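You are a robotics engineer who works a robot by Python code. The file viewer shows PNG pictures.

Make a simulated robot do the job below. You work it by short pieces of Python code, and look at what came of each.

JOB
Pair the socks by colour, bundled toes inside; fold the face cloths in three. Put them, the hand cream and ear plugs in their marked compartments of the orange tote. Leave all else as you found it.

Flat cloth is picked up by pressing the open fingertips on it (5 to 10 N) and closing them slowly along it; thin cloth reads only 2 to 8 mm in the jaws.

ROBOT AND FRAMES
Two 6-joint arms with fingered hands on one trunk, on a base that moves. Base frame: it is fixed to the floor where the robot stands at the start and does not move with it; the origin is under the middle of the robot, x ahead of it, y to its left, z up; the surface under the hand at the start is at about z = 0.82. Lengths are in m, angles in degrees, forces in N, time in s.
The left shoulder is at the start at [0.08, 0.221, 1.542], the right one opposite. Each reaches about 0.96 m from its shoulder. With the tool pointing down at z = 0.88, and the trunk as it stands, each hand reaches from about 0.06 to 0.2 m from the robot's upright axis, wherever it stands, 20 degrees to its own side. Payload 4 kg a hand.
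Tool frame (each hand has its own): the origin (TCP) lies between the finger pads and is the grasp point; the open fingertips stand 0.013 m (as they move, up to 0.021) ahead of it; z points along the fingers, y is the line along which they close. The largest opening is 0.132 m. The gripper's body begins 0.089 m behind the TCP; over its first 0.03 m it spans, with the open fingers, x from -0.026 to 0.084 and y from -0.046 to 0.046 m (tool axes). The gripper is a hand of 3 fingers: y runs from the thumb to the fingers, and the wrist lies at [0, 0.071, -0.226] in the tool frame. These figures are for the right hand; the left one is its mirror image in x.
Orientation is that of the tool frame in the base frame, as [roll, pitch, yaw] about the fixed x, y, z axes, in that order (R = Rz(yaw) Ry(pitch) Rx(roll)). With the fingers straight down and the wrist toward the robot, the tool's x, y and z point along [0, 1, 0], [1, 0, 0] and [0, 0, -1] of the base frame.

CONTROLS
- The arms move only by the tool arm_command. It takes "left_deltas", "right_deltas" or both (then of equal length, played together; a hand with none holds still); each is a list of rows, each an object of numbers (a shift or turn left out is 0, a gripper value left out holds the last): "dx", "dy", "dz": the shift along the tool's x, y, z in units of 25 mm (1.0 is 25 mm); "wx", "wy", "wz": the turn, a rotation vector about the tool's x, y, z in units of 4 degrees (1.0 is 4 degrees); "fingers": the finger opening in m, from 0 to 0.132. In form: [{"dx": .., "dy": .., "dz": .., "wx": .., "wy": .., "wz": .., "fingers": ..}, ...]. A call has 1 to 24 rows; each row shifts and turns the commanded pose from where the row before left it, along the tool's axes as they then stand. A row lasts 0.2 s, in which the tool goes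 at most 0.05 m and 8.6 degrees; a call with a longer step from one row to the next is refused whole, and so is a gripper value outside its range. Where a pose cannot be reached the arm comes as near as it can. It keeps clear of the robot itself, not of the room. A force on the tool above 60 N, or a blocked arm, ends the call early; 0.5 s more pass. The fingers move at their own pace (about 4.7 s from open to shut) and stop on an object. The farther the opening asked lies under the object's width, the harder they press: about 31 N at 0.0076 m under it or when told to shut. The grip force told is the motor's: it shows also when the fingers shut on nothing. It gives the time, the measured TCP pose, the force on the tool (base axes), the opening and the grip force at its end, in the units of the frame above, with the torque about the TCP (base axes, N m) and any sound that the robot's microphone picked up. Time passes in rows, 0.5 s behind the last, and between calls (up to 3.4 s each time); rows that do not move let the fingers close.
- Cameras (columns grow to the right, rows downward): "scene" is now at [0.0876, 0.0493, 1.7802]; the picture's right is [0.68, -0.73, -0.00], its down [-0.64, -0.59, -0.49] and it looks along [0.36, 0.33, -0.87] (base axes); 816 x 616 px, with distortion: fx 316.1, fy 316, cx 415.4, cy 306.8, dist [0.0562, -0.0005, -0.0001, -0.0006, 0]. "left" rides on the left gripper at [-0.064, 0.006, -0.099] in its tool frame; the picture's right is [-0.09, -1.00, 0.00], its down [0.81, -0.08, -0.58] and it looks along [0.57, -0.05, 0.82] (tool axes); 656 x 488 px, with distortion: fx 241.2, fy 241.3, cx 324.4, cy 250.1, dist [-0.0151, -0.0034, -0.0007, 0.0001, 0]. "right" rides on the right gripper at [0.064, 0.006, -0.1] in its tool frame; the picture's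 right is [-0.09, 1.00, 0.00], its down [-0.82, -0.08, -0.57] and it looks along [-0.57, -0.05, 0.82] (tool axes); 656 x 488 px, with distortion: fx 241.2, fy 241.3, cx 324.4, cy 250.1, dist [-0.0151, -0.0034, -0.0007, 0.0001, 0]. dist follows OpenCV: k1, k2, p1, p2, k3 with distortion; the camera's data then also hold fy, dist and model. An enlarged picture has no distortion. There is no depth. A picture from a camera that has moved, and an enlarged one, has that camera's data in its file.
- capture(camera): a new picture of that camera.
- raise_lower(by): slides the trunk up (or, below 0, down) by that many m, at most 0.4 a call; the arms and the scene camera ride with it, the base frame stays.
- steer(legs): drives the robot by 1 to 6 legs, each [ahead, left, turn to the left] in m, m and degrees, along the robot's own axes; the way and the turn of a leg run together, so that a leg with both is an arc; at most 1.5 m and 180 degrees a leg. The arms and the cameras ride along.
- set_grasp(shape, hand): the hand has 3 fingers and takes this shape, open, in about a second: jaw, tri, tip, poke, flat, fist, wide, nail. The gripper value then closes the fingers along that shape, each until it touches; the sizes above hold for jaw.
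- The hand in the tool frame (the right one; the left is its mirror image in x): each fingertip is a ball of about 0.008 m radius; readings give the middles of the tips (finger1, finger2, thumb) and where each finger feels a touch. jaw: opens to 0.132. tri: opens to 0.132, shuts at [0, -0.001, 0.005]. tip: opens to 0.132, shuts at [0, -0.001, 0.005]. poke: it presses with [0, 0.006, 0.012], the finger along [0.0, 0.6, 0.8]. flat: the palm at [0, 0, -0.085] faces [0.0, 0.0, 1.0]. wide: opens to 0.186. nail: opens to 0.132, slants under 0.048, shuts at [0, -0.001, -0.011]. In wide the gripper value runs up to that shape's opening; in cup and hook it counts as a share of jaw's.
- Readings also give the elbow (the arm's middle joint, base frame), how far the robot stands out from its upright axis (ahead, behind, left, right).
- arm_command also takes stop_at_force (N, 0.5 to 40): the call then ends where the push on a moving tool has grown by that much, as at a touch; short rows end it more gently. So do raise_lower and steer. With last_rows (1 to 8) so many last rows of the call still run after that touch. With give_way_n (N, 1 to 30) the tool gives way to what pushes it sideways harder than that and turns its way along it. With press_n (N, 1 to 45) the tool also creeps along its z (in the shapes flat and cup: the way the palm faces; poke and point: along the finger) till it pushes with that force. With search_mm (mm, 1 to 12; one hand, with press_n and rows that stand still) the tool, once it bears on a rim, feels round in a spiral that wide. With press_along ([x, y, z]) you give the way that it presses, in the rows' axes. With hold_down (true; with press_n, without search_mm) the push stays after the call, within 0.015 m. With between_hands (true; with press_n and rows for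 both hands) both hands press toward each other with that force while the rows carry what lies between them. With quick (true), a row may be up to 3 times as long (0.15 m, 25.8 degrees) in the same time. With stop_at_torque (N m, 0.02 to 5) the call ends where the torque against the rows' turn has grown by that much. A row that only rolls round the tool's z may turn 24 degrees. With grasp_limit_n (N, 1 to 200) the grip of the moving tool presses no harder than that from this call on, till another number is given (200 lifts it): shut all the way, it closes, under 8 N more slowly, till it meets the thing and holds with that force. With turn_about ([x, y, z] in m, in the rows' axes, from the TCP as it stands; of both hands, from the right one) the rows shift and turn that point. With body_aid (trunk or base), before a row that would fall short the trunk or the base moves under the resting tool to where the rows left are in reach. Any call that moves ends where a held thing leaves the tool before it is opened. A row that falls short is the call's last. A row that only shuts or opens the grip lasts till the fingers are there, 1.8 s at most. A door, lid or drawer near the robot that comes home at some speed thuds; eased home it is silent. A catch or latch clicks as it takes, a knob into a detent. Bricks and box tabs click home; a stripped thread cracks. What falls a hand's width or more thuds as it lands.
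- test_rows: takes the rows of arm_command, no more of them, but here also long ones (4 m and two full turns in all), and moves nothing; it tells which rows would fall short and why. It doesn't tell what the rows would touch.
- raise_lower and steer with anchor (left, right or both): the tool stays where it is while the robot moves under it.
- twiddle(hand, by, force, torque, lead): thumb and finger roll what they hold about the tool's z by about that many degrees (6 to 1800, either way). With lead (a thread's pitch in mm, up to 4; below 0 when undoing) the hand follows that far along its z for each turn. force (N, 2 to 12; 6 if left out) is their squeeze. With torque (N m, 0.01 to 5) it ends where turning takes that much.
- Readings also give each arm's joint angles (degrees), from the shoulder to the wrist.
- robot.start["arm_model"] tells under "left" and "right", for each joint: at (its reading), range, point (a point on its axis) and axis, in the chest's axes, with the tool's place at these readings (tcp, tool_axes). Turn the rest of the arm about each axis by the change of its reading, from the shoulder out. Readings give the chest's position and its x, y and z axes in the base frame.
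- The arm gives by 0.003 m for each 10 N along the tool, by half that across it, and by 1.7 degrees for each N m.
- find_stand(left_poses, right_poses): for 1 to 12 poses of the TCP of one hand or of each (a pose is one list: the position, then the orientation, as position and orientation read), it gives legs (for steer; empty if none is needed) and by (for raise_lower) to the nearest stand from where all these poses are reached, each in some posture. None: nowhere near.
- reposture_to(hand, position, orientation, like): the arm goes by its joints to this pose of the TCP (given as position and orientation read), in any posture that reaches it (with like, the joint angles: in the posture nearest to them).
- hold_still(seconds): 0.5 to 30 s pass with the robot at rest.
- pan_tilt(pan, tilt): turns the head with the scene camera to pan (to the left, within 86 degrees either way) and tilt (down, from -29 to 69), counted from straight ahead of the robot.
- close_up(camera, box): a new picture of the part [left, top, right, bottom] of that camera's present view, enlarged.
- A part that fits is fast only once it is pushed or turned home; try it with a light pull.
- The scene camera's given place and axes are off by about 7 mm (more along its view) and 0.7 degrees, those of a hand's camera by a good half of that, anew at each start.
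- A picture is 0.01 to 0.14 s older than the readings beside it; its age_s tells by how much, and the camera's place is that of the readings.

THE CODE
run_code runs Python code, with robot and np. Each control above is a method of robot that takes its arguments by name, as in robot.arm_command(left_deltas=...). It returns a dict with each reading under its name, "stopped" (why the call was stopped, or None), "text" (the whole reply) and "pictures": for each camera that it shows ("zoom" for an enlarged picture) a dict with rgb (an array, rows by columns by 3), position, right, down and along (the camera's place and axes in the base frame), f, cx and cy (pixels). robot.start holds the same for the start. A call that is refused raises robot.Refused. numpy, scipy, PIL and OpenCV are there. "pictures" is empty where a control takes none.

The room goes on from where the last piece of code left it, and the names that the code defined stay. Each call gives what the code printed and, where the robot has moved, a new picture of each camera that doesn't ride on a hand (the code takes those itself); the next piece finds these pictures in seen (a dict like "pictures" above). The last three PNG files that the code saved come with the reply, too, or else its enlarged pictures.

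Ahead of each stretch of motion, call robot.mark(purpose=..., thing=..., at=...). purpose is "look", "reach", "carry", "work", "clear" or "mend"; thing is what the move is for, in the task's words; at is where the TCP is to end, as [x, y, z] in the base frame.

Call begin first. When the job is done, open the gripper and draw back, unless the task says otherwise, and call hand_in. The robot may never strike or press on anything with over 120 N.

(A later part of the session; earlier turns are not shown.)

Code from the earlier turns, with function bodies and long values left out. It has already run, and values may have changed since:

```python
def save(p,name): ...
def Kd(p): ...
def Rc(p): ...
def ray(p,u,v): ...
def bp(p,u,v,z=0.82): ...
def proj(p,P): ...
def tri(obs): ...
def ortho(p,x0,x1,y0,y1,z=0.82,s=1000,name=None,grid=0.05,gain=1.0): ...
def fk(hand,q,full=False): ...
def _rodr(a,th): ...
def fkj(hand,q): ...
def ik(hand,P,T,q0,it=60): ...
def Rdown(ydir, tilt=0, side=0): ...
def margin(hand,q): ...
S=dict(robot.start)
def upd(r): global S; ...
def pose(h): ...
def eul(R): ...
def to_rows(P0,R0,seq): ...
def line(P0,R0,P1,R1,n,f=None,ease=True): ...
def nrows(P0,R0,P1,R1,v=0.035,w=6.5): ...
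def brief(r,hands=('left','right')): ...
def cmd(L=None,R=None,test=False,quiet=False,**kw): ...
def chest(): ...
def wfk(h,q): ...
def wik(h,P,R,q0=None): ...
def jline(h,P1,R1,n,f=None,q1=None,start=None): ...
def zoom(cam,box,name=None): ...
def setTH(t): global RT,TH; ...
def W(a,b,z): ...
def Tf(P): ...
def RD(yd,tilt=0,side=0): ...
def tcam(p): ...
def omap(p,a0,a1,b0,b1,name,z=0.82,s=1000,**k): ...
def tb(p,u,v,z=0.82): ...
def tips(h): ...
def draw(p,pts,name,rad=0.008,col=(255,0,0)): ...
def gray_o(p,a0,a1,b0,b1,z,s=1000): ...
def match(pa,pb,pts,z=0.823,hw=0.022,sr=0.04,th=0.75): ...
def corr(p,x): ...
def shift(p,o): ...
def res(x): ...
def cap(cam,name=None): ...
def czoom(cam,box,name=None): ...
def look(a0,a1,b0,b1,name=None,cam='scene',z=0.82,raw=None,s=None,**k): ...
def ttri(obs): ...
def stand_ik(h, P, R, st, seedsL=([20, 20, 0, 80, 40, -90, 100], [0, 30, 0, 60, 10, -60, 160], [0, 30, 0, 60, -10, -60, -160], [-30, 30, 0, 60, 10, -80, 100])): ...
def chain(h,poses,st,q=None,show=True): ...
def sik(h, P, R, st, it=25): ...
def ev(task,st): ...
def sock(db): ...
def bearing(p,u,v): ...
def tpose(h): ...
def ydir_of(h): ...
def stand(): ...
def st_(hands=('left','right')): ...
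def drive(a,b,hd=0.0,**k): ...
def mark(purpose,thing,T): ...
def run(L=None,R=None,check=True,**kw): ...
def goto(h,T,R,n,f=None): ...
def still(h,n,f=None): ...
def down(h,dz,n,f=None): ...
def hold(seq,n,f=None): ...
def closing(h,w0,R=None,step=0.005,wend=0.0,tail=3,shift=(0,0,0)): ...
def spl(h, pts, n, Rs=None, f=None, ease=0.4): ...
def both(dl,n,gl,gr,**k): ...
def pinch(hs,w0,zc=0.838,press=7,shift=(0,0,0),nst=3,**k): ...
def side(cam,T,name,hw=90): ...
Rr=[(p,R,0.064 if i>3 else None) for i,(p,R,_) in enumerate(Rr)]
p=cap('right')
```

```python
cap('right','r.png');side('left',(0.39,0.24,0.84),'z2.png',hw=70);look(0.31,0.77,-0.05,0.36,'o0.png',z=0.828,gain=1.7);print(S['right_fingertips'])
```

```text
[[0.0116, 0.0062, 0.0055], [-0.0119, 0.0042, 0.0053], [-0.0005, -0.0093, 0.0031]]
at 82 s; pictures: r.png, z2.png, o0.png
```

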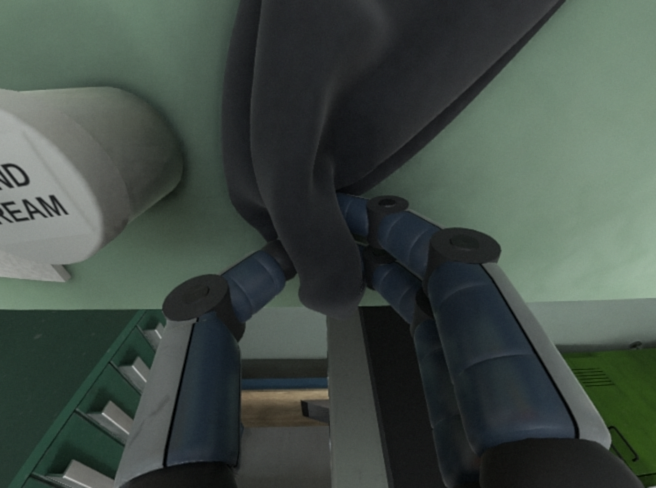

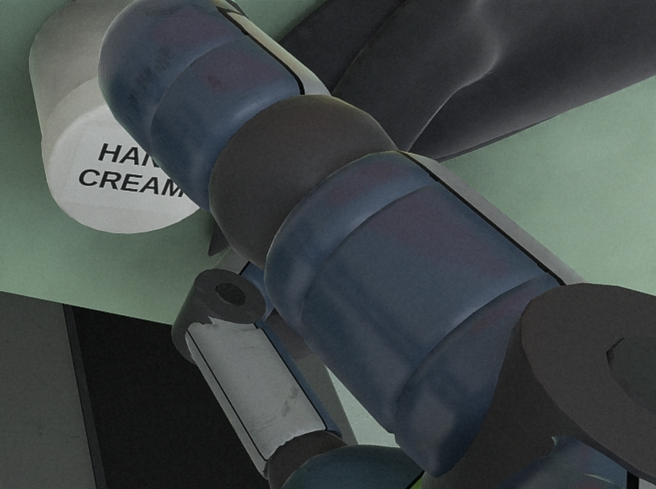

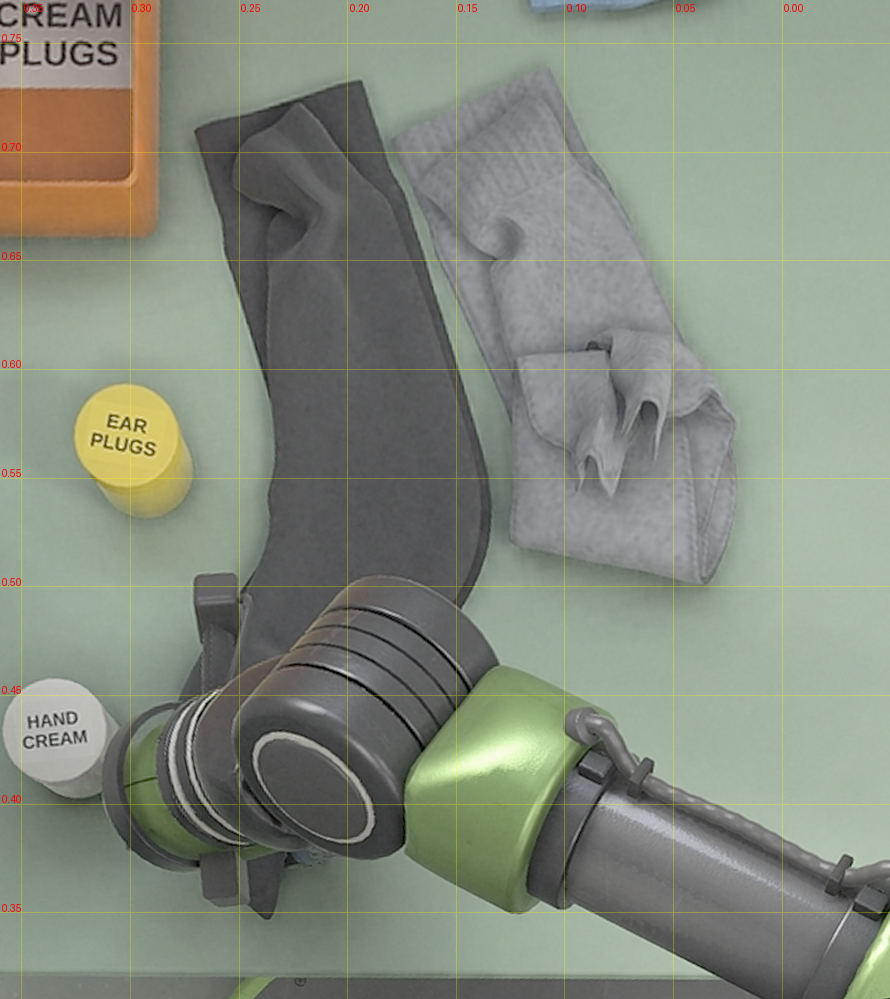

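```python
mark('work','black sock pair',(0.545,0.193,0.856))
r=run(None,spl('right',[(0.397,0.238,0.862),(0.42,0.23,0.885),(0.45,0.22,0.895)],7,Rs=RD(-87,0,0)))
cap('right','r.png');cap('left','l.png');look(0.33,0.6,0.1,0.35,raw='z1.png')
```

```text
t: 84.3 | right joints allow a turn about the tool's z of: [30.0, -90.0]
right T [0.4504 0.2192 0.8929] yd -87.0 z [-0. -0. -1.] F [-0.5  0.   0.1] w 0.0018 g 31.0 q [-49.9, -8.0, 0.0, 96.7, 29.8, -60.8, 129.3]
at 86 s; pictures: scene, r.png, l.png, z1.png
```

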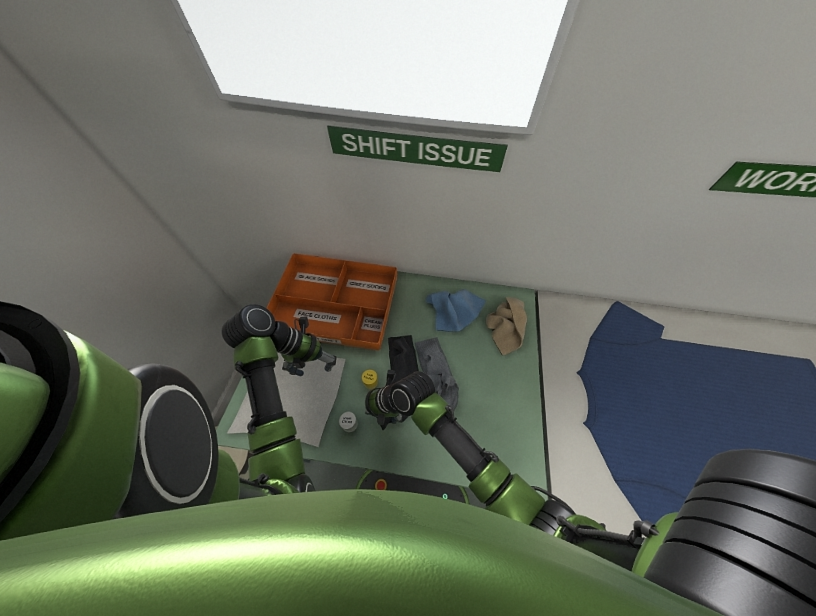

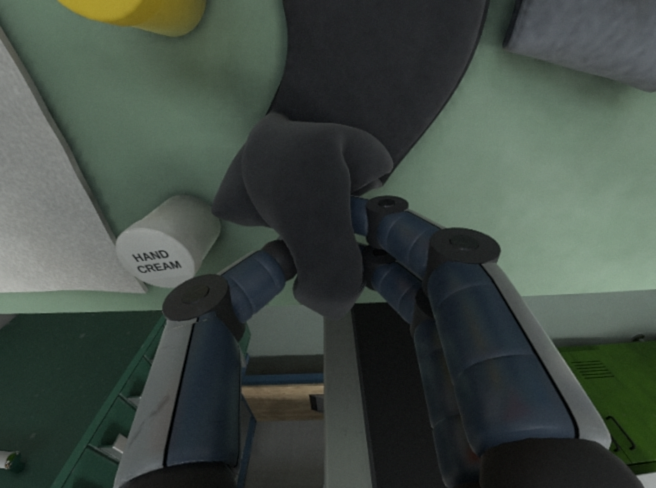

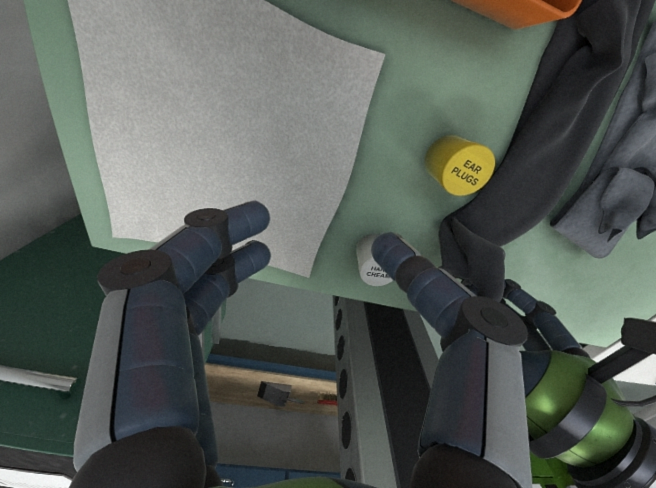

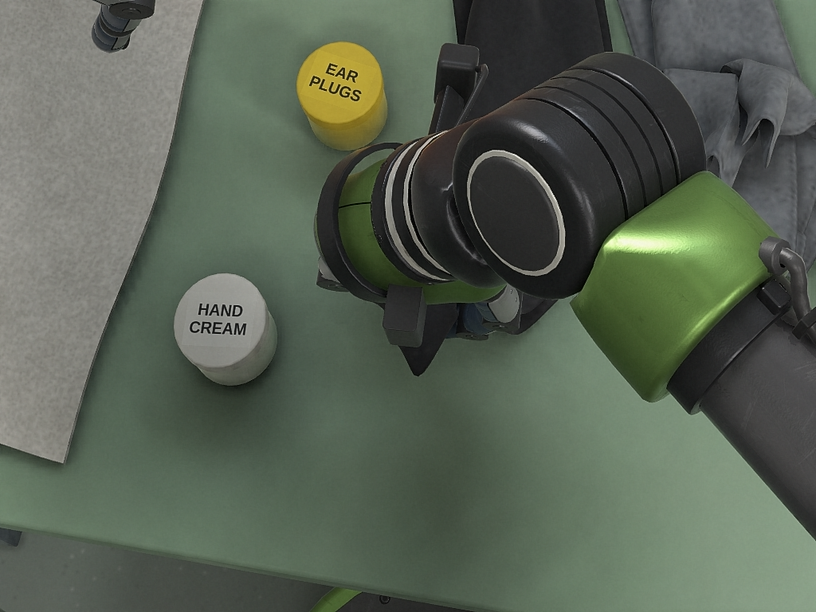

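```python
r=run(None,spl('right',[(0.49,0.206,0.897),(0.527,0.193,0.882),(0.546,0.187,0.856)],8,Rs=RD(-88,0,-15)))
cap('right','r.png')
mark('clear','black sock pair',(0.56,0.18,0.93))
r=run(None,still('right',1,0.04))
r=run(None,spl('right',[(0.555,0.185,0.90),(0.58,0.16,0.94)],5,Rs=RD(-100,0,-5)))
cap('right','r1.png');side('left',(0.55,0.19,0.85),'z2.png',hw=100)
```

```text
t: 91.6 | right joints allow a turn about the tool's z of: [40.0, -300.0]
right T [0.5456 0.1864 0.8554] yd -87.9 z [-0.26 -0.01 -0.97] F [-0.  -0.5  0.9] w 0.0016 g 31.0 q [-31.0, 8.4, 0.0, 70.8, 43.1, -73.6, 114.2]
t: 93.3 | left_mean force: [-0.46, 0.25, -0.66] | right_mean force: [-0.05, -0.72, 0.82] | right joints allow a turn about the tool's z of: [40.0, -300.0]
right T [0.5456 0.187  0.8558] yd -87.9 z [-0.26 -0.01 -0.97] F [-0.3 -0.7  0.4] w 0.0419 g 0.1 q [-31.0, 8.4, 0.0, 70.8, 43.1, -73.5, 114.3]
t: 95.2 | right joints allow a turn about the tool's z of: [30.0, -70.0]
right T [0.58   0.1589 0.9401] yd -100.3 z [-0.09  0.02 -1.  ] F [-0.7  0.4  0.4] w 0.0414 g 0.2 q [-28.3, 1.0, 0.0, 95.0, 34.4, -74.2, 128.0]
at 95 s; pictures: scene, r.png, r1.png, z2.png
```

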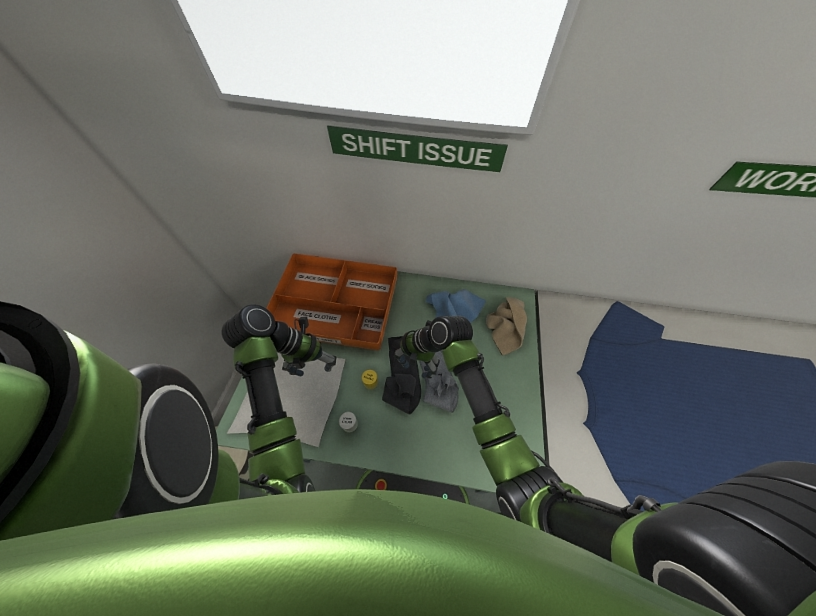

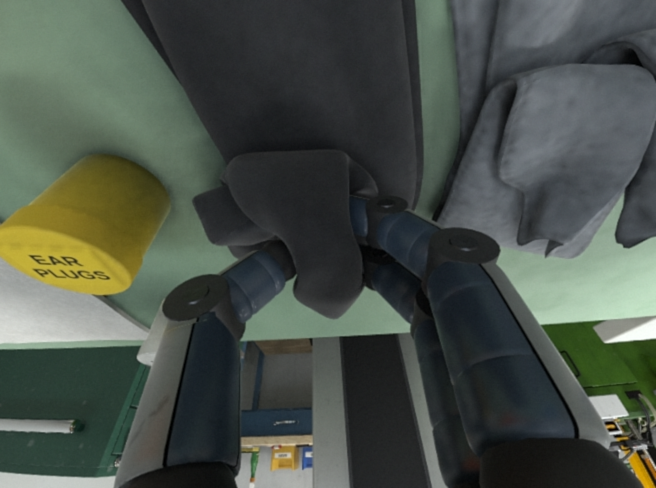

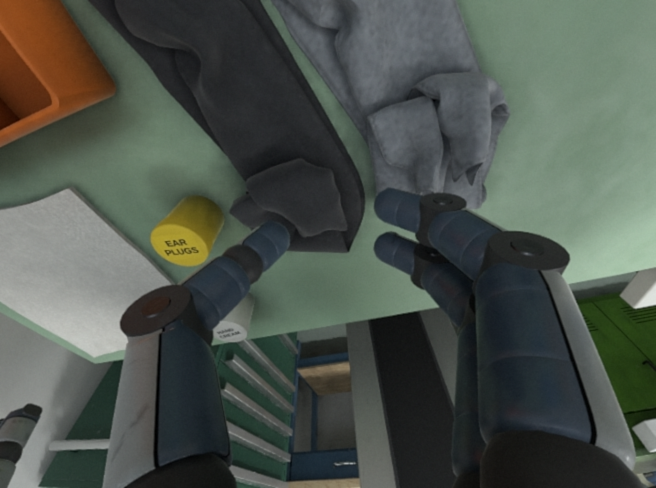

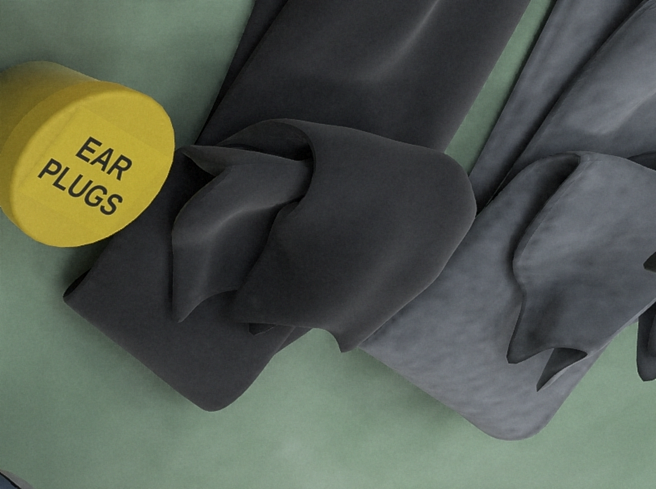

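```python
TK={}
TK['cufB']=[('left',(0.70,0.226,0.835),Rdown(13)),('left',(0.61,0.21,0.93),Rdown(8,20)),('left',(0.49,0.195,0.865),Rdown(3,35))]
TK['cufG']=[('left',(0.70,0.128,0.835),Rdown(24)),('left',(0.62,0.1,0.93),Rdown(14,20)),('left',(0.51,0.07,0.865),Rdown(5,35))]
TK['pick']=[('left',(0.54,0.195,0.835),Rdown(95)),('right',(0.56,0.075,0.835),Rdown(-88)),('left',(0.54,0.195,0.95),Rdown(95)),('right',(0.56,0.075,0.95),Rdown(-88))]
TK['put']=[('left',(0.88,0.58,0.85),Rdown(100,0,-10)),('right',(0.88,0.385,0.85),Rdown(-100,0,10))]
for a in(0.2,0.25,0.29):
  for b in(0.2,0.28,0.35):
    for ch in(1.46,1.5,1.54):
        st=(a,b,0,ch);print(st,[[int(sik(h,P,R,st)[0]) for h,P,R in TK[k]] for k in TK])
zK6=look(0.42,0.77,-0.02,0.36,'o0.png',z=0.828,gain=1.7)
```

```text
(0.2, 0.2, 0, 1.46) [[-4, -18, 16], [10, -2, 16], [42, 25, 24, 10], [30, -13]]
(0.2, 0.2, 0, 1.5) [[5, -4, 23], [18, 4, 23], [49, 30, 30, 16], [-4, -21]]
(0.2, 0.2, 0, 1.54) [[15, 3, 29], [-3, 11, 29], [55, 35, 36, 21], [-11, -30]]
(0.2, 0.28, 0, 1.46) [[4, -9, 15], [22, 4, 19], [40, 15, 31, 0], [37, 0]]
(0.2, 0.28, 0, 1.5) [[14, 1, 22], [-6, 10, 26], [44, 20, 34, 5], [28, -10]]
(0.2, 0.28, 0, 1.54) [[-4, 7, 29], [-13, 17, 33], [48, 25, 37, 10], [-5, -19]]
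(0.2, 0.35, 0, 1.46) [[15, -1, 16], [-9, 11, 24], [33, 6, 25, -16], [40, 37]]
(0.2, 0.35, 0, 1.5) [[-5, 5, 23], [-16, 18, 32], [36, 12, 27, -5], [36, 0]]
(0.2, 0.35, 0, 1.54) [[-12, 11, 30], [-23, 25, 34], [41, 17, 30, 2], [-2, -10]]
(0.25, 0.2, 0, 1.46) [[-10, -16, 18], [7, -2, 16], [37, 27, 18, 12], [28, 13]]
(0.25, 0.2, 0, 1.5) [[1, -3, 24], [13, 4, 23], [44, 32, 24, 18], [35, -9]]
(0.25, 0.2, 0, 1.54) [[9, 4, 31], [22, 11, 30], [49, 37, 31, 23], [11, -19]]
(0.25, 0.28, 0, 1.46) [[1, -9, 16], [15, 3, 19], [34, 15, 25, 0], [31, 45]]
(0.25, 0.28, 0, 1.5) [[8, 1, 23], [24, 10, 26], [37, 20, 28, 5], [37, 30]]
(0.25, 0.28, 0, 1.54) [[17, 7, 29], [-4, 16, 30], [42, 25, 31, 10], [37, -6]]
(0.25, 0.35, 0, 1.46) [[8, -1, 17], [10, 10, 24], [26, 5, 19, -20], [35, 55]]
(0.25, 0.35, 0, 1.5) [[16, 5, 23], [-7, 16, 29], [29, 10, 21, -9], [41, 45]]
(0.25, 0.35, 0, 1.54) [[-4, 11, 30], [-14, 23, 29], [33, 15, 24, 0], [44, 28]]
(0.29, 0.2, 0, 1.46) [[-12, -13, 19], [6, -1, 17], [33, 30, 15, 11], [24, 41]]
(0.29, 0.2, 0, 1.5) [[0, 0, 26], [12, 5, 23], [41, 35, 21, 18], [30, 22]]
(0.29, 0.2, 0, 1.54) [[7, 6, 28], [19, 11, 27], [45, 39, 27, 24], [36, -9]]
(0.29, 0.28, 0, 1.46) [[0, -7, 17], [13, 4, 19], [28, 15, 20, 0], [27, 56]]
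(0.29, 0.28, 0, 1.5) [[6, 2, 23], [20, 10, 25], [31, 20, 23, 5], [33, 48]]
(0.29, 0.28, 0, 1.54) [[13, 8, 25], [29, 16, 25], [35, 25, 25, 10], [39, 32]]
(0.29, 0.35, 0, 1.46) [[6, 0, 17], [23, 9, 23], [20, 3, 14, -25], [32, 53]]
(0.29, 0.35, 0, 1.5) [[13, 5, 24], [10, 15, 24], [23, 9, 16, -12], [37, 58]]
(0.29, 0.35, 0, 1.54) [[22, 11, 24], [-8, 22, 24], [26, 14, 18, -1], [43, 46]]
at 95 s; pictures: o0.png
```

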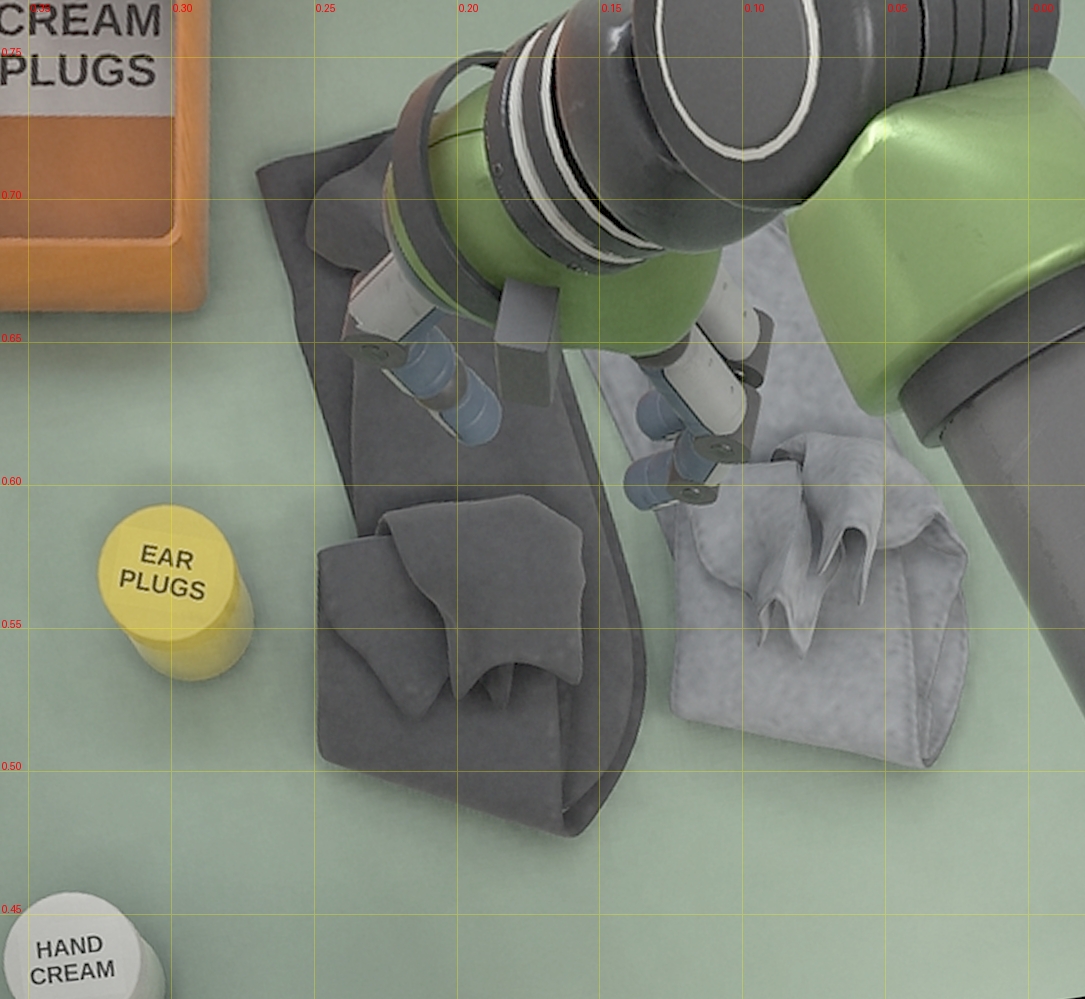

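```python
mark('reach','grey sock cuffs',(0.698,0.133,0.838))
drive(0.28,0.29)
st_()
PL,_=tpose('left');PR,_=tpose('right')
L=spl('left',[(0.66,0.40,0.975),(0.69,0.21,0.925),(0.698,0.133,0.862)],20,Rs=RD(24,0.8),f=0.03)
Rr=spl('right',[(0.66,0.18,0.955),(0.56,-0.10,0.95)],14,Rs=RD(-88,1.0),f=0.11)
for i in range(0,20,2):print(Tf(L[i][0]).round(3),Tf(Rr[min(i,13)][0]).round(3))
r=cmd(L,Rr+[Rr[-1]]*6,test=True)
```

```text
drive None (np.float64(0.2831), np.float64(0.289), -0.3, 1.5416)
left T [0.6416 0.5885 0.9897] yd 99.3 z [-0. -0. -1.] F [-0.1 -0.1 -0.6] w 0.0518 g 0.1 q [29.1, -11.2, 0.0, 115.7, 41.5, -113.8, 84.6]
right T [0.6985 0.3266 0.9403] yd -100.9 z [-0.09  0.02 -1.  ] F [-0.2  0.  -0.1] w 0.0414 g 0.0 q [-28.4, 1.0, 0.0, 95.0, 34.3, -74.2, 128.0]
[0.643 0.572 0.99 ] [0.693 0.305 0.943]
[0.646 0.532 0.988] [0.679 0.25  0.951]
[0.65  0.485 0.984] [0.661 0.183 0.955]
[0.656 0.432 0.979] [0.64  0.111 0.955]
[0.663 0.375 0.972] [0.615 0.039 0.954]
[0.673 0.317 0.96 ] [ 0.59  -0.026  0.953]
[0.682 0.262 0.945] [ 0.569 -0.08   0.951]
[0.69  0.213 0.926] [ 0.56 -0.1   0.95]
[0.694 0.174 0.902] [ 0.56 -0.1   0.95]
[0.697 0.145 0.874] [ 0.56 -0.1   0.95]
right hand would fall short: row 11, 12, 13, 14 (row 11: joint 5 at its end (1 is at the shoulder); short by 0.023 m and 1.0 degrees; no clear posture reaches the last pose from here; it does with the base -0.2 m ahead and 0.0 to the left; it does with the tool turned by [-7.0, -13.0, 0.0] degrees about the base axes; with body_aid the robot looks for a place from which the rows are in reach)
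left fingertips at the last pose, as now bent (base frame): [[0.68, 0.31, 0.857], [0.665, 0.329, 0.856], [0.618, 0.277, 0.857]]
right fingertips at the last pose, as now bent (base frame): [[0.587, 0.015, 0.945], [0.564, 0.007, 0.945], [0.56, 0.067, 0.945]]
at 98 s; pictures: scene
```

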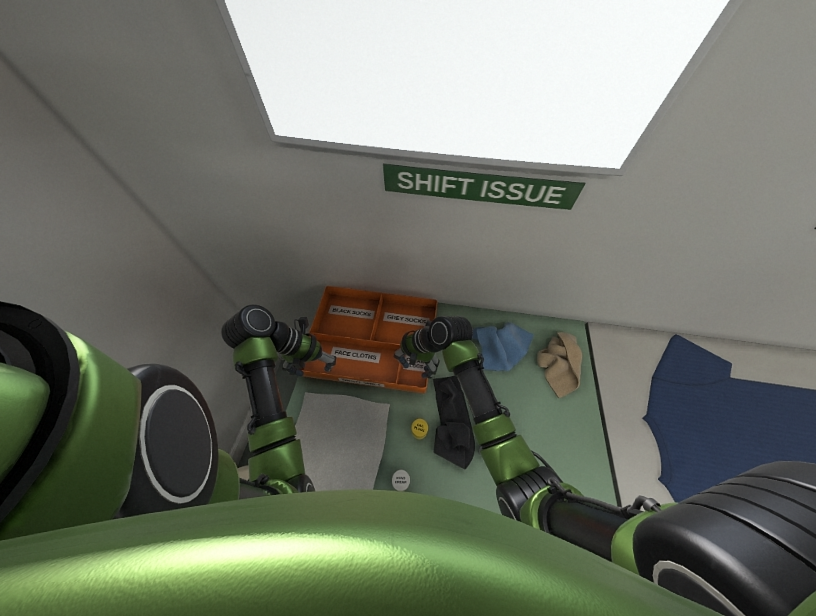

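```python
Rr=spl('right',[(0.66,0.18,0.955),(0.57,-0.12,0.94)],14,Rs=RD(-118,1.0),f=0.11)
r=run(L,Rr)
p=cap('left');draw(p,[t-np.array([0,0,0.026]) for t in tips('left')],'l.png')
I=omap(p,0.6,0.78,0.03,0.28,'o1.png',z=0.824,s=3000,grid=0.02,gain=1.3)
print([Tf(t).round(3) for t in tips('left')])
```

```text
t: 103.3 | left joints allow a turn about the tool's z of: [30.0, -100.0] | right joints allow a turn about the tool's z of: [60.0, 0.0]
left T [0.6982 0.1331 0.8621] yd 24.3 z [ 0.01  0.01 -1.  ] F [ 0.3  0.1 -0.4] w 0.0309 g 0.0 q [-41.3, 28.9, 0.0, 43.1, 35.1, -90.4, 60.1]
right T [ 0.5707 -0.12    0.9389] yd -118.1 z [-0.01 -0.01 -1.  ] F [ 0.6  0.2 -0.5] w 0.1109 g 0.2 q [54.7, -11.9, 0.0, 108.2, 37.5, -111.5, 72.7]
[array([0.724, 0.132, 0.858]), array([0.714, 0.154, 0.857]), array([0.676, 0.123, 0.858])]
at 103 s; pictures: scene, l.png, o1.png
```

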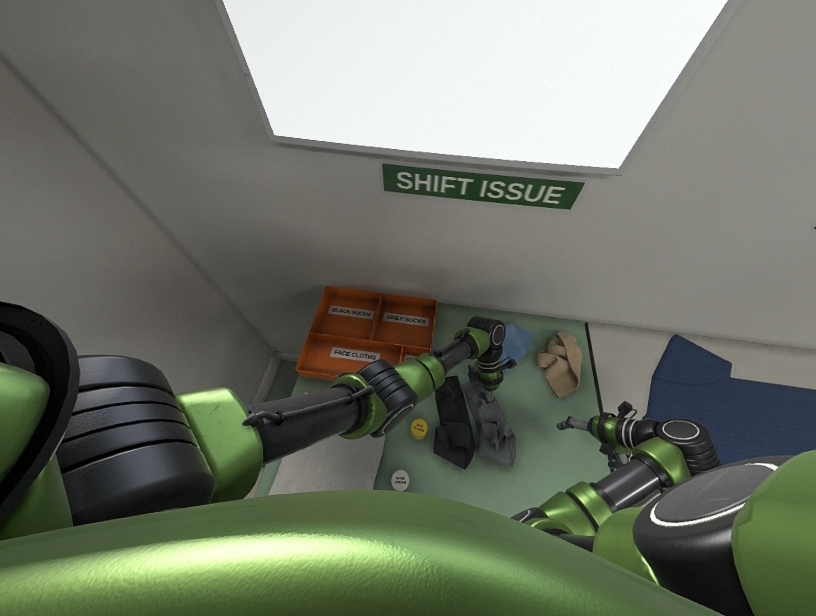

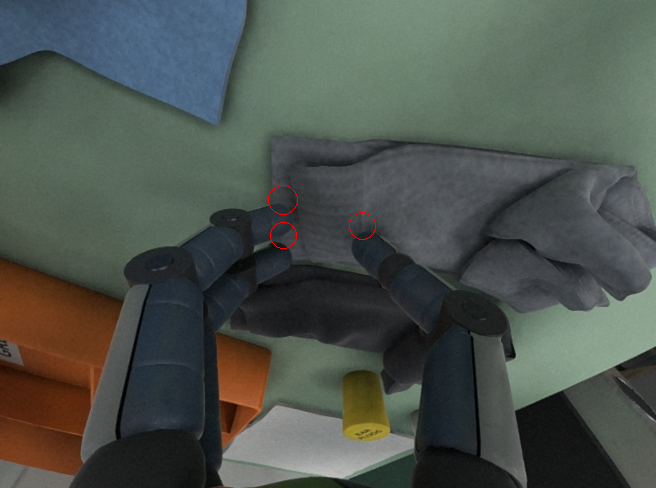

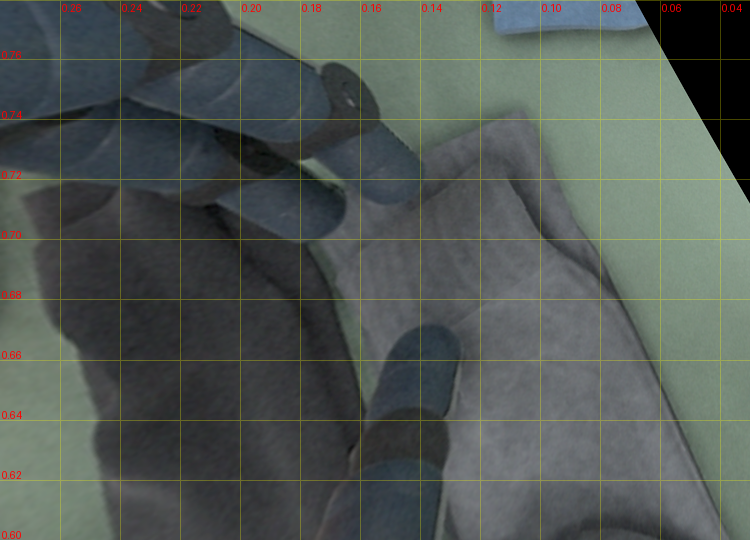

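```python
def pinch(hs,w0,zc=0.841,press=7,shift=(0,0,0),nst=4,to=None,**k):
    seq={}
    for h in hs:
        P,R=pose(h);P1=P.copy();P1[2]=zc
        if to and h in to: P1=W(to[h][0],to[h][1],zc)
        s=hold(line(P,R,P1,R,max(1,int(np.ceil((P[2]-zc)/0.009))),None,ease=False),nst)
        ws=list(np.arange(w0-0.005,0.011,-0.005));sh=W(*(shift[h] if isinstance(shift,dict) else shift))
        s+=[(P1+sh*(i+1)/len(ws),R,float(w)) for i,w in enumerate(ws)]+[(P1+sh,R,0.0)]*2
        seq[h]=s
    if len(hs)==2:
        d=len(seq['left'])-len(seq['right'])
        h='right' if d>0 else 'left'
        seq[h]=[(pose(h)[0],pose(h)[1],None)]*abs(d)+seq[h]
    return run(seq.get('left'),seq.get('right'),press_n=press,**k)
r=pinch(['left'],0.03,to={'left':(0.701,0.133)},zc=0.840)
czoom('left',[220,140,440,310],'z1.png');print(S['left_fingertips'])
mark('work','grey sock pair',(0.515,0.075,0.868))
r=run(spl('left',[(0.695,0.13,0.865),(0.67,0.12,0.90),(0.63,0.107,0.922)],7,Rs=RD(17,16)))
cap('left','l.png');side('right',(0.62,0.1,0.87),'z2.png',hw=110)
```

```text
t: 108.0 | left_mean force: [-0.17, 0.74, 8.01] | right_mean force: [0.31, -0.23, 0.18] | left joints allow a turn about the tool's z of: [0.0, -100.0]
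left T [0.7019 0.1322 0.8362] yd 23.8 z [ 0.01  0.01 -1.  ] F [1.  0.4 6.2] w 0.0002 g 30.9 q [-41.1, 35.2, 0.0, 26.9, 35.3, -82.7, 53.8]
[[-0.0119, 0.0045, 0.0051], [0.0128, 0.0049, 0.0051], [0.0005, -0.0092, 0.0026]]
t: 109.9 | left joints allow a turn about the tool's z of: [40.0, -90.0]
left T [0.6294 0.1082 0.9201] yd 17.5 z [ 0.26  0.08 -0.96] F [ 0.7 -0.6 -0.2] w 0.0002 g 30.6 q [-55.7, 16.2, 0.0, 74.4, 23.3, -97.2, 74.9]
at 110 s; pictures: scene, z1.png, l.png, z2.png
```

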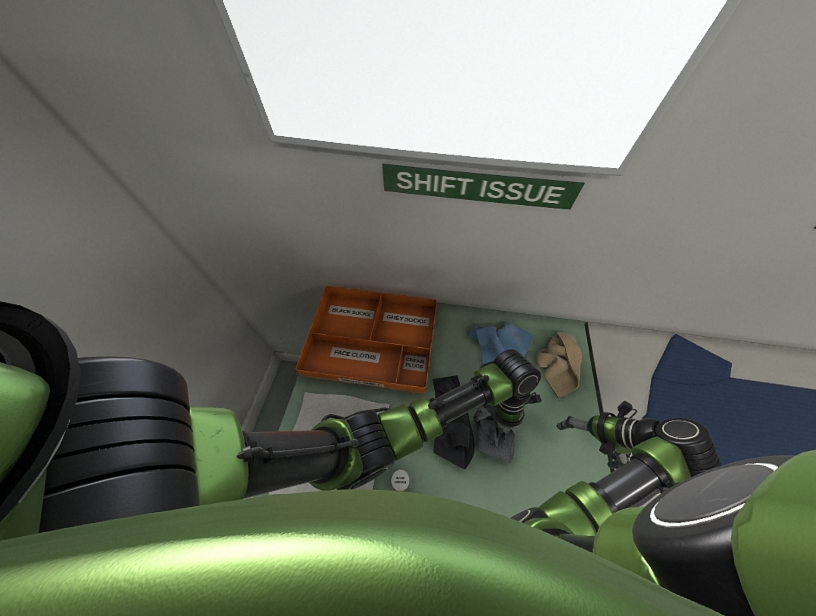

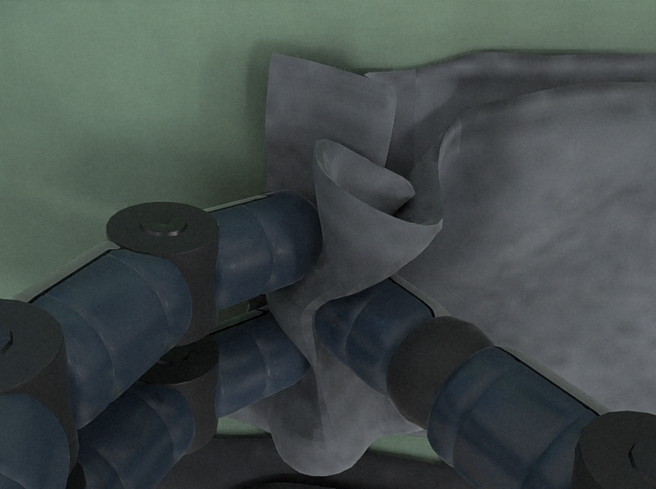

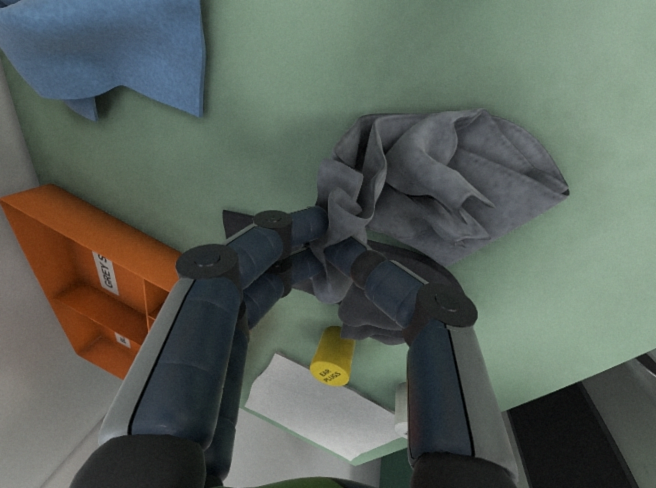

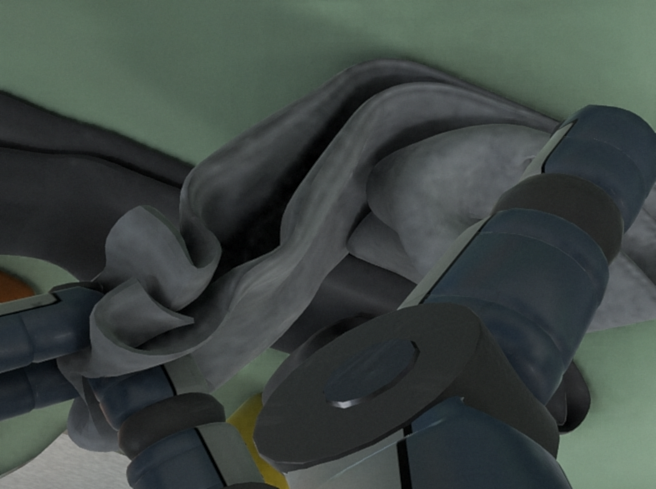

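```python
r=run(spl('left',[(0.59,0.095,0.926),(0.55,0.083,0.91),(0.522,0.075,0.882),(0.513,0.073,0.866)],9,Rs=RD(5,35)))
cap('left','l.png');side('right',(0.56,0.08,0.85),'z2.png',hw=130);look(0.45,0.7,-0.03,0.2,raw='z1.png')
```

```text
left hand would fall short: row 8, 9 (row 8: the arm would meet the other arm; short by 0.004 m and 1.0 degrees; no clear posture reaches the last pose from here; it does with the base -0.1 m ahead and 0.0 to the left; it does with the tool turned by [-5.0, 14.0, 0.0] degrees about the base axes; with body_aid the robot looks for a place from which the rows are in reach)
left fingertips at the last pose, as now bent (base frame): [[0.491, 0.186, 0.864], [0.482, 0.208, 0.864], [0.475, 0.193, 0.858]]
Traceback (most recent call last):
  File "code43", line 2, in <module>
    r=run(spl('left',[(0.59,0.095,0.926),(0.55,0.083,0.91),(0.522,0.075,0.882),(0.513,0.073,0.866)],9,Rs=RD(5,35)))
  File "code18", line 23, in run
    if 'every row is in reach' not in t: print(t);raise RuntimeError('short')
                                                  ^^^^^^^^^^^^^^^^^^^^^^^^^^^
RuntimeError: short
at 110 s; pictures: scene
```

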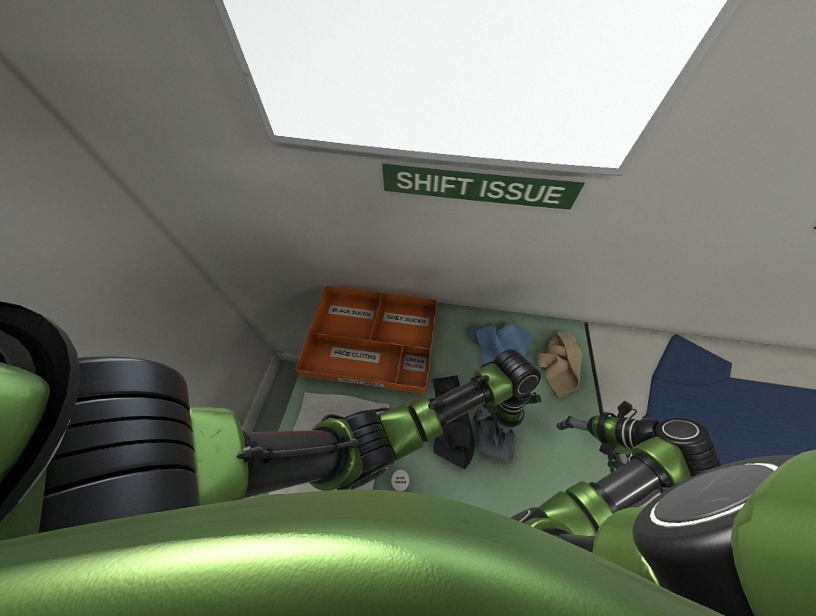

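```python
r=run(spl('left',[(0.59,0.095,0.926),(0.55,0.083,0.91),(0.522,0.076,0.882),(0.513,0.074,0.866)],9,Rs=RD(5,23)))
cap('left','l.png');side('right',(0.56,0.08,0.85),'z2.png',hw=130);look(0.45,0.7,-0.03,0.2,raw='z1.png')
```

```text
t: 112.3 | left joints allow a turn about the tool's z of: [40.0, -80.0]
left T [0.513  0.0746 0.8655] yd 4.7 z [ 0.39  0.04 -0.92] F [ 0.6 -0.7  0.3] w 0.0002 g 31.0 q [-73.9, 13.1, 0.0, 69.2, 16.5, -86.0, 77.1]
at 112 s; pictures: scene, l.png, z2.png, z1.png
```

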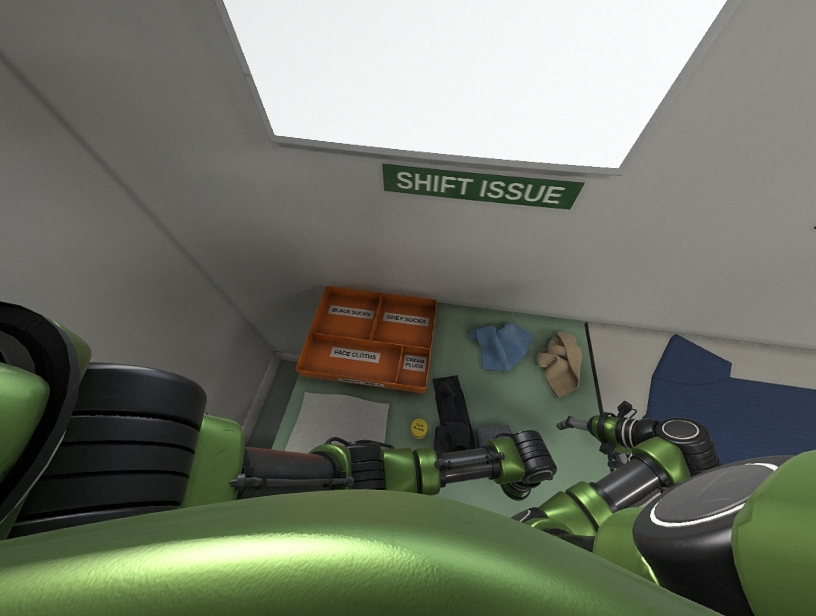

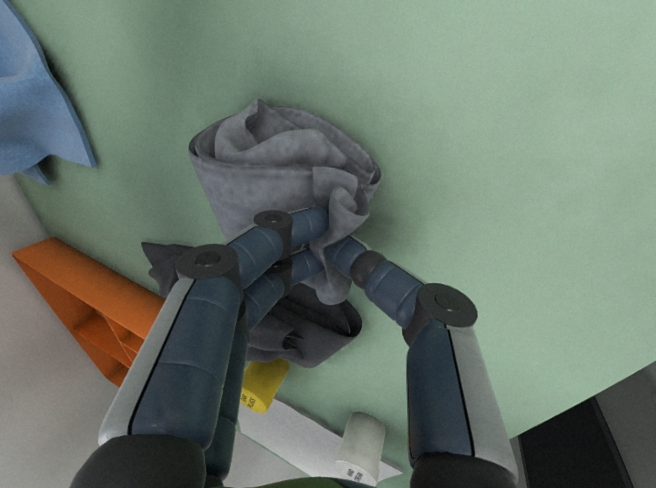

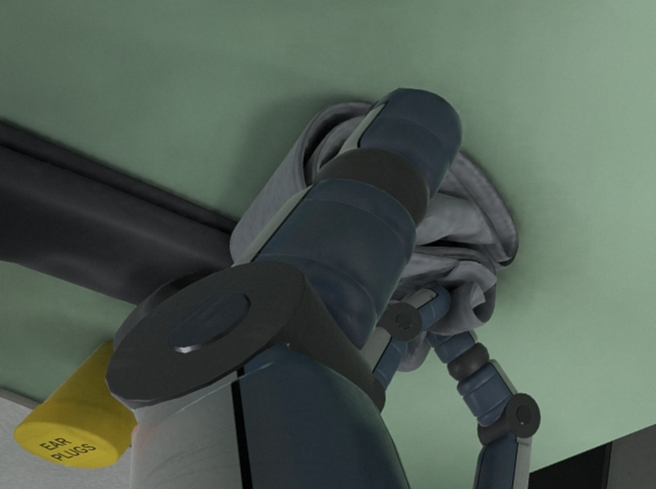

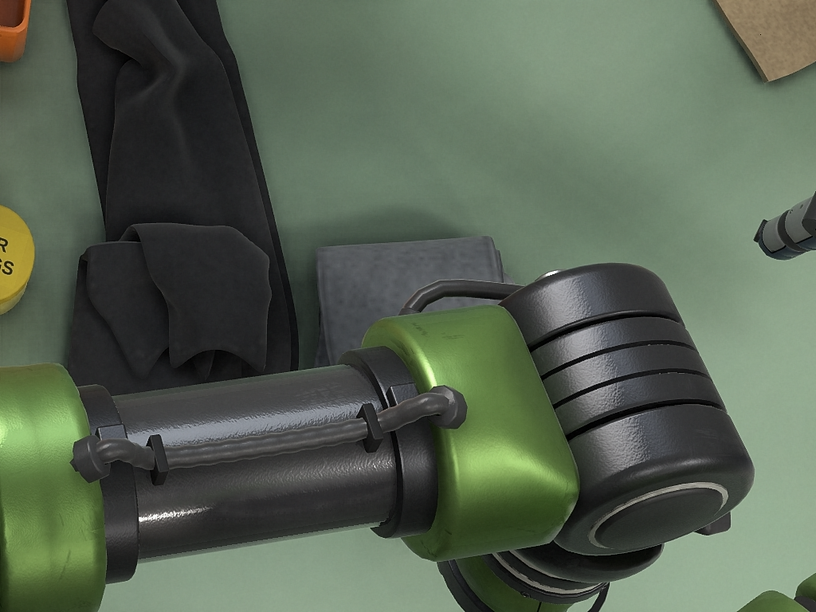

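```python
L=spl('left',[(0.507,0.073,0.855)],2)
P1,R1=L[-1][0],L[-1][1]
L+=[(P1+W(-0.003*i,0,0),R1,f) for i,f in zip((1,2,3,4,5),(0.03,)*5)]
mark('clear','grey sock pair',(0.492,0.073,0.856))
r=run(L)
cap('left','l0.png')
mark('reach','black sock cuffs',(0.697,0.222,0.838))
L=spl('left',[(0.485,0.075,0.895),(0.54,0.12,0.925),(0.66,0.205,0.905),(0.697,0.222,0.862)],15,Rs=[RD(6,22),RD(10,20),RD(14,9),RD(15,0.8)],f=0.03)
r=run(L)
p=cap('left');draw(p,[t-np.array([0,0,0.026]) for t in tips('left')],'l.png')
zK7=look(0.42,0.77,-0.02,0.36,'o0.png',z=0.828,gain=1.7)
```

```text
t: 114.1 | left joints allow a turn about the tool's z of: [20.0, -80.0]
left T [0.4919 0.0724 0.8553] yd 4.7 z [ 0.39  0.04 -0.92] F [ 0.3 -0.3  0.2] w 0.0309 g 0.0 q [-76.5, 13.0, 0.0, 67.6, 16.8, -83.6, 79.0]
t: 117.8 | left joints allow a turn about the tool's z of: [230.0, -120.0]
left T [0.697  0.2224 0.8623] yd 15.0 z [ 0.02  0.   -1.  ] F [ 0.3 -0.3  0.2] w 0.0307 g 0.1 q [-34.0, 18.1, 0.0, 60.1, 29.5, -103.9, 49.6]
at 118 s; pictures: scene, l0.png, l.png, o0.png
```

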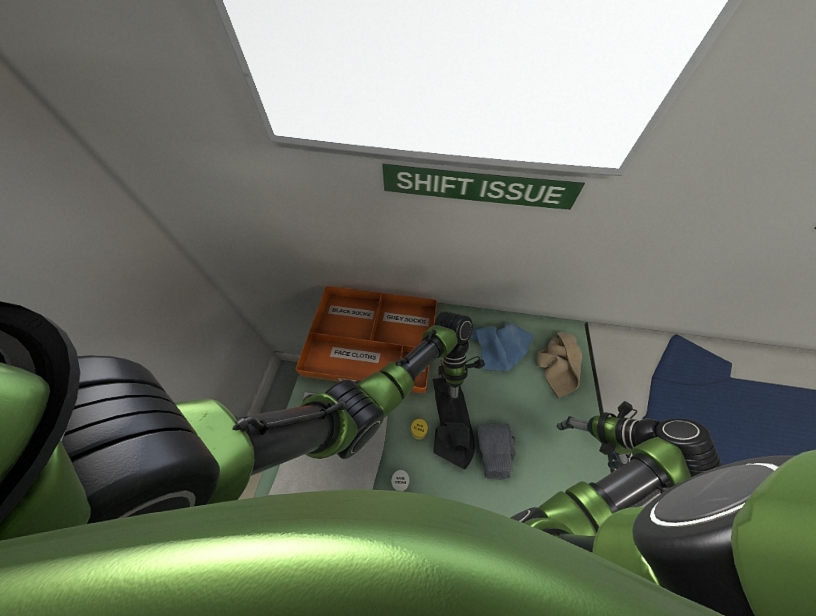

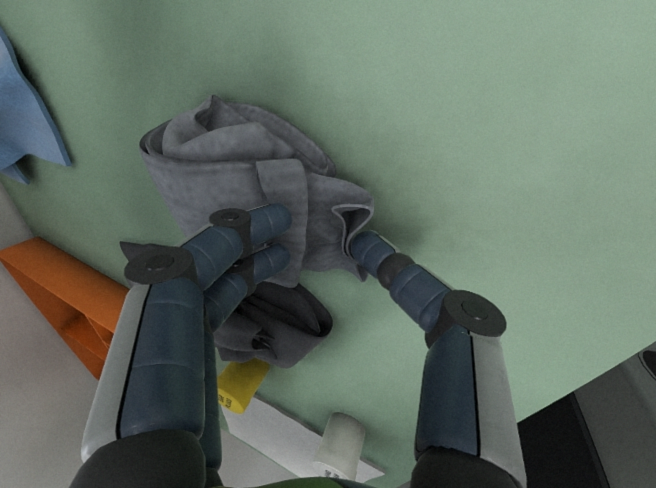

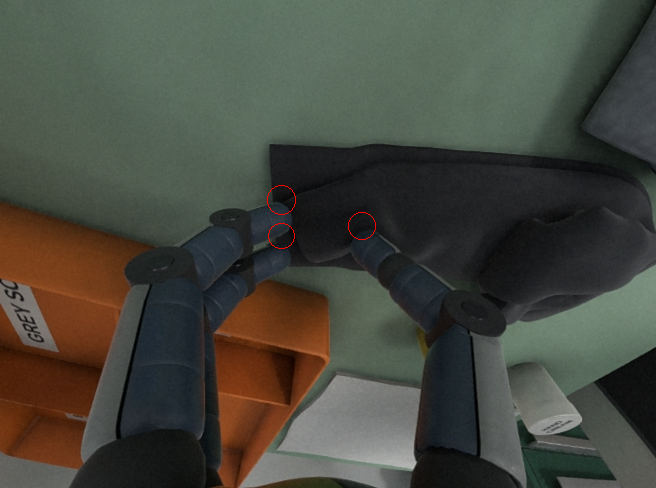

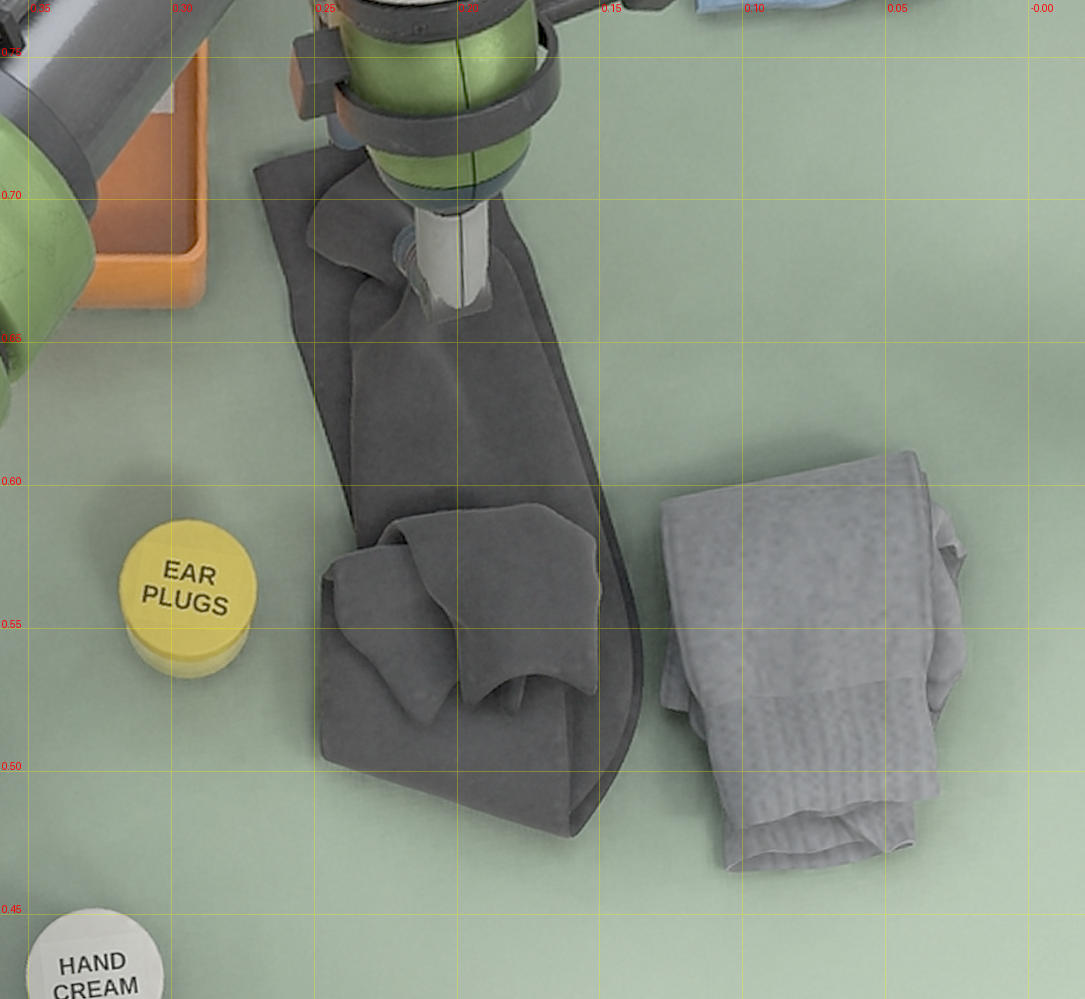

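```python
r=pinch(['left'],0.03,to={'left':(0.698,0.222)},zc=0.840)
czoom('left',[220,140,440,310],'z1.png');print(S['left_fingertips'])
mark('work','black sock pair',(0.50,0.198,0.86))
r=run(spl('left',[(0.692,0.221,0.865),(0.665,0.216,0.902),(0.62,0.21,0.926)],7,Rs=RD(11,18)))
cap('left','l.png');side('right',(0.61,0.21,0.87),'z2.png',hw=110)
```

```text
t: 122.3 | left_mean force: [-0.03, 0.45, 7.94] | right_mean force: [0.32, 0.17, -0.18] | left joints allow a turn about the tool's z of: [230.0, -120.0]
left T [0.6986 0.2215 0.8367] yd 14.9 z [ 0.01  0.   -1.  ] F [ 0.4 -0.3  4.9] w 0.0 g 31.0 q [-33.9, 20.7, 0.0, 51.6, 29.0, -98.9, 46.5]
[[-0.0112, 0.0053, 0.0062], [0.012, 0.005, 0.0052], [-0.0002, -0.0051, 0.0022]]
t: 124.3 | left joints allow a turn about the tool's z of: [20.0, -100.0]
left T [0.6201 0.2103 0.9236] yd 11.0 z [ 0.3   0.06 -0.95] F [ 0.6 -0.5 -0.3] w 0.0 g 30.7 q [-49.8, 1.7, 0.0, 93.4, 19.6, -105.3, 64.5]
at 126 s; pictures: scene, z1.png, l.png, z2.png
```

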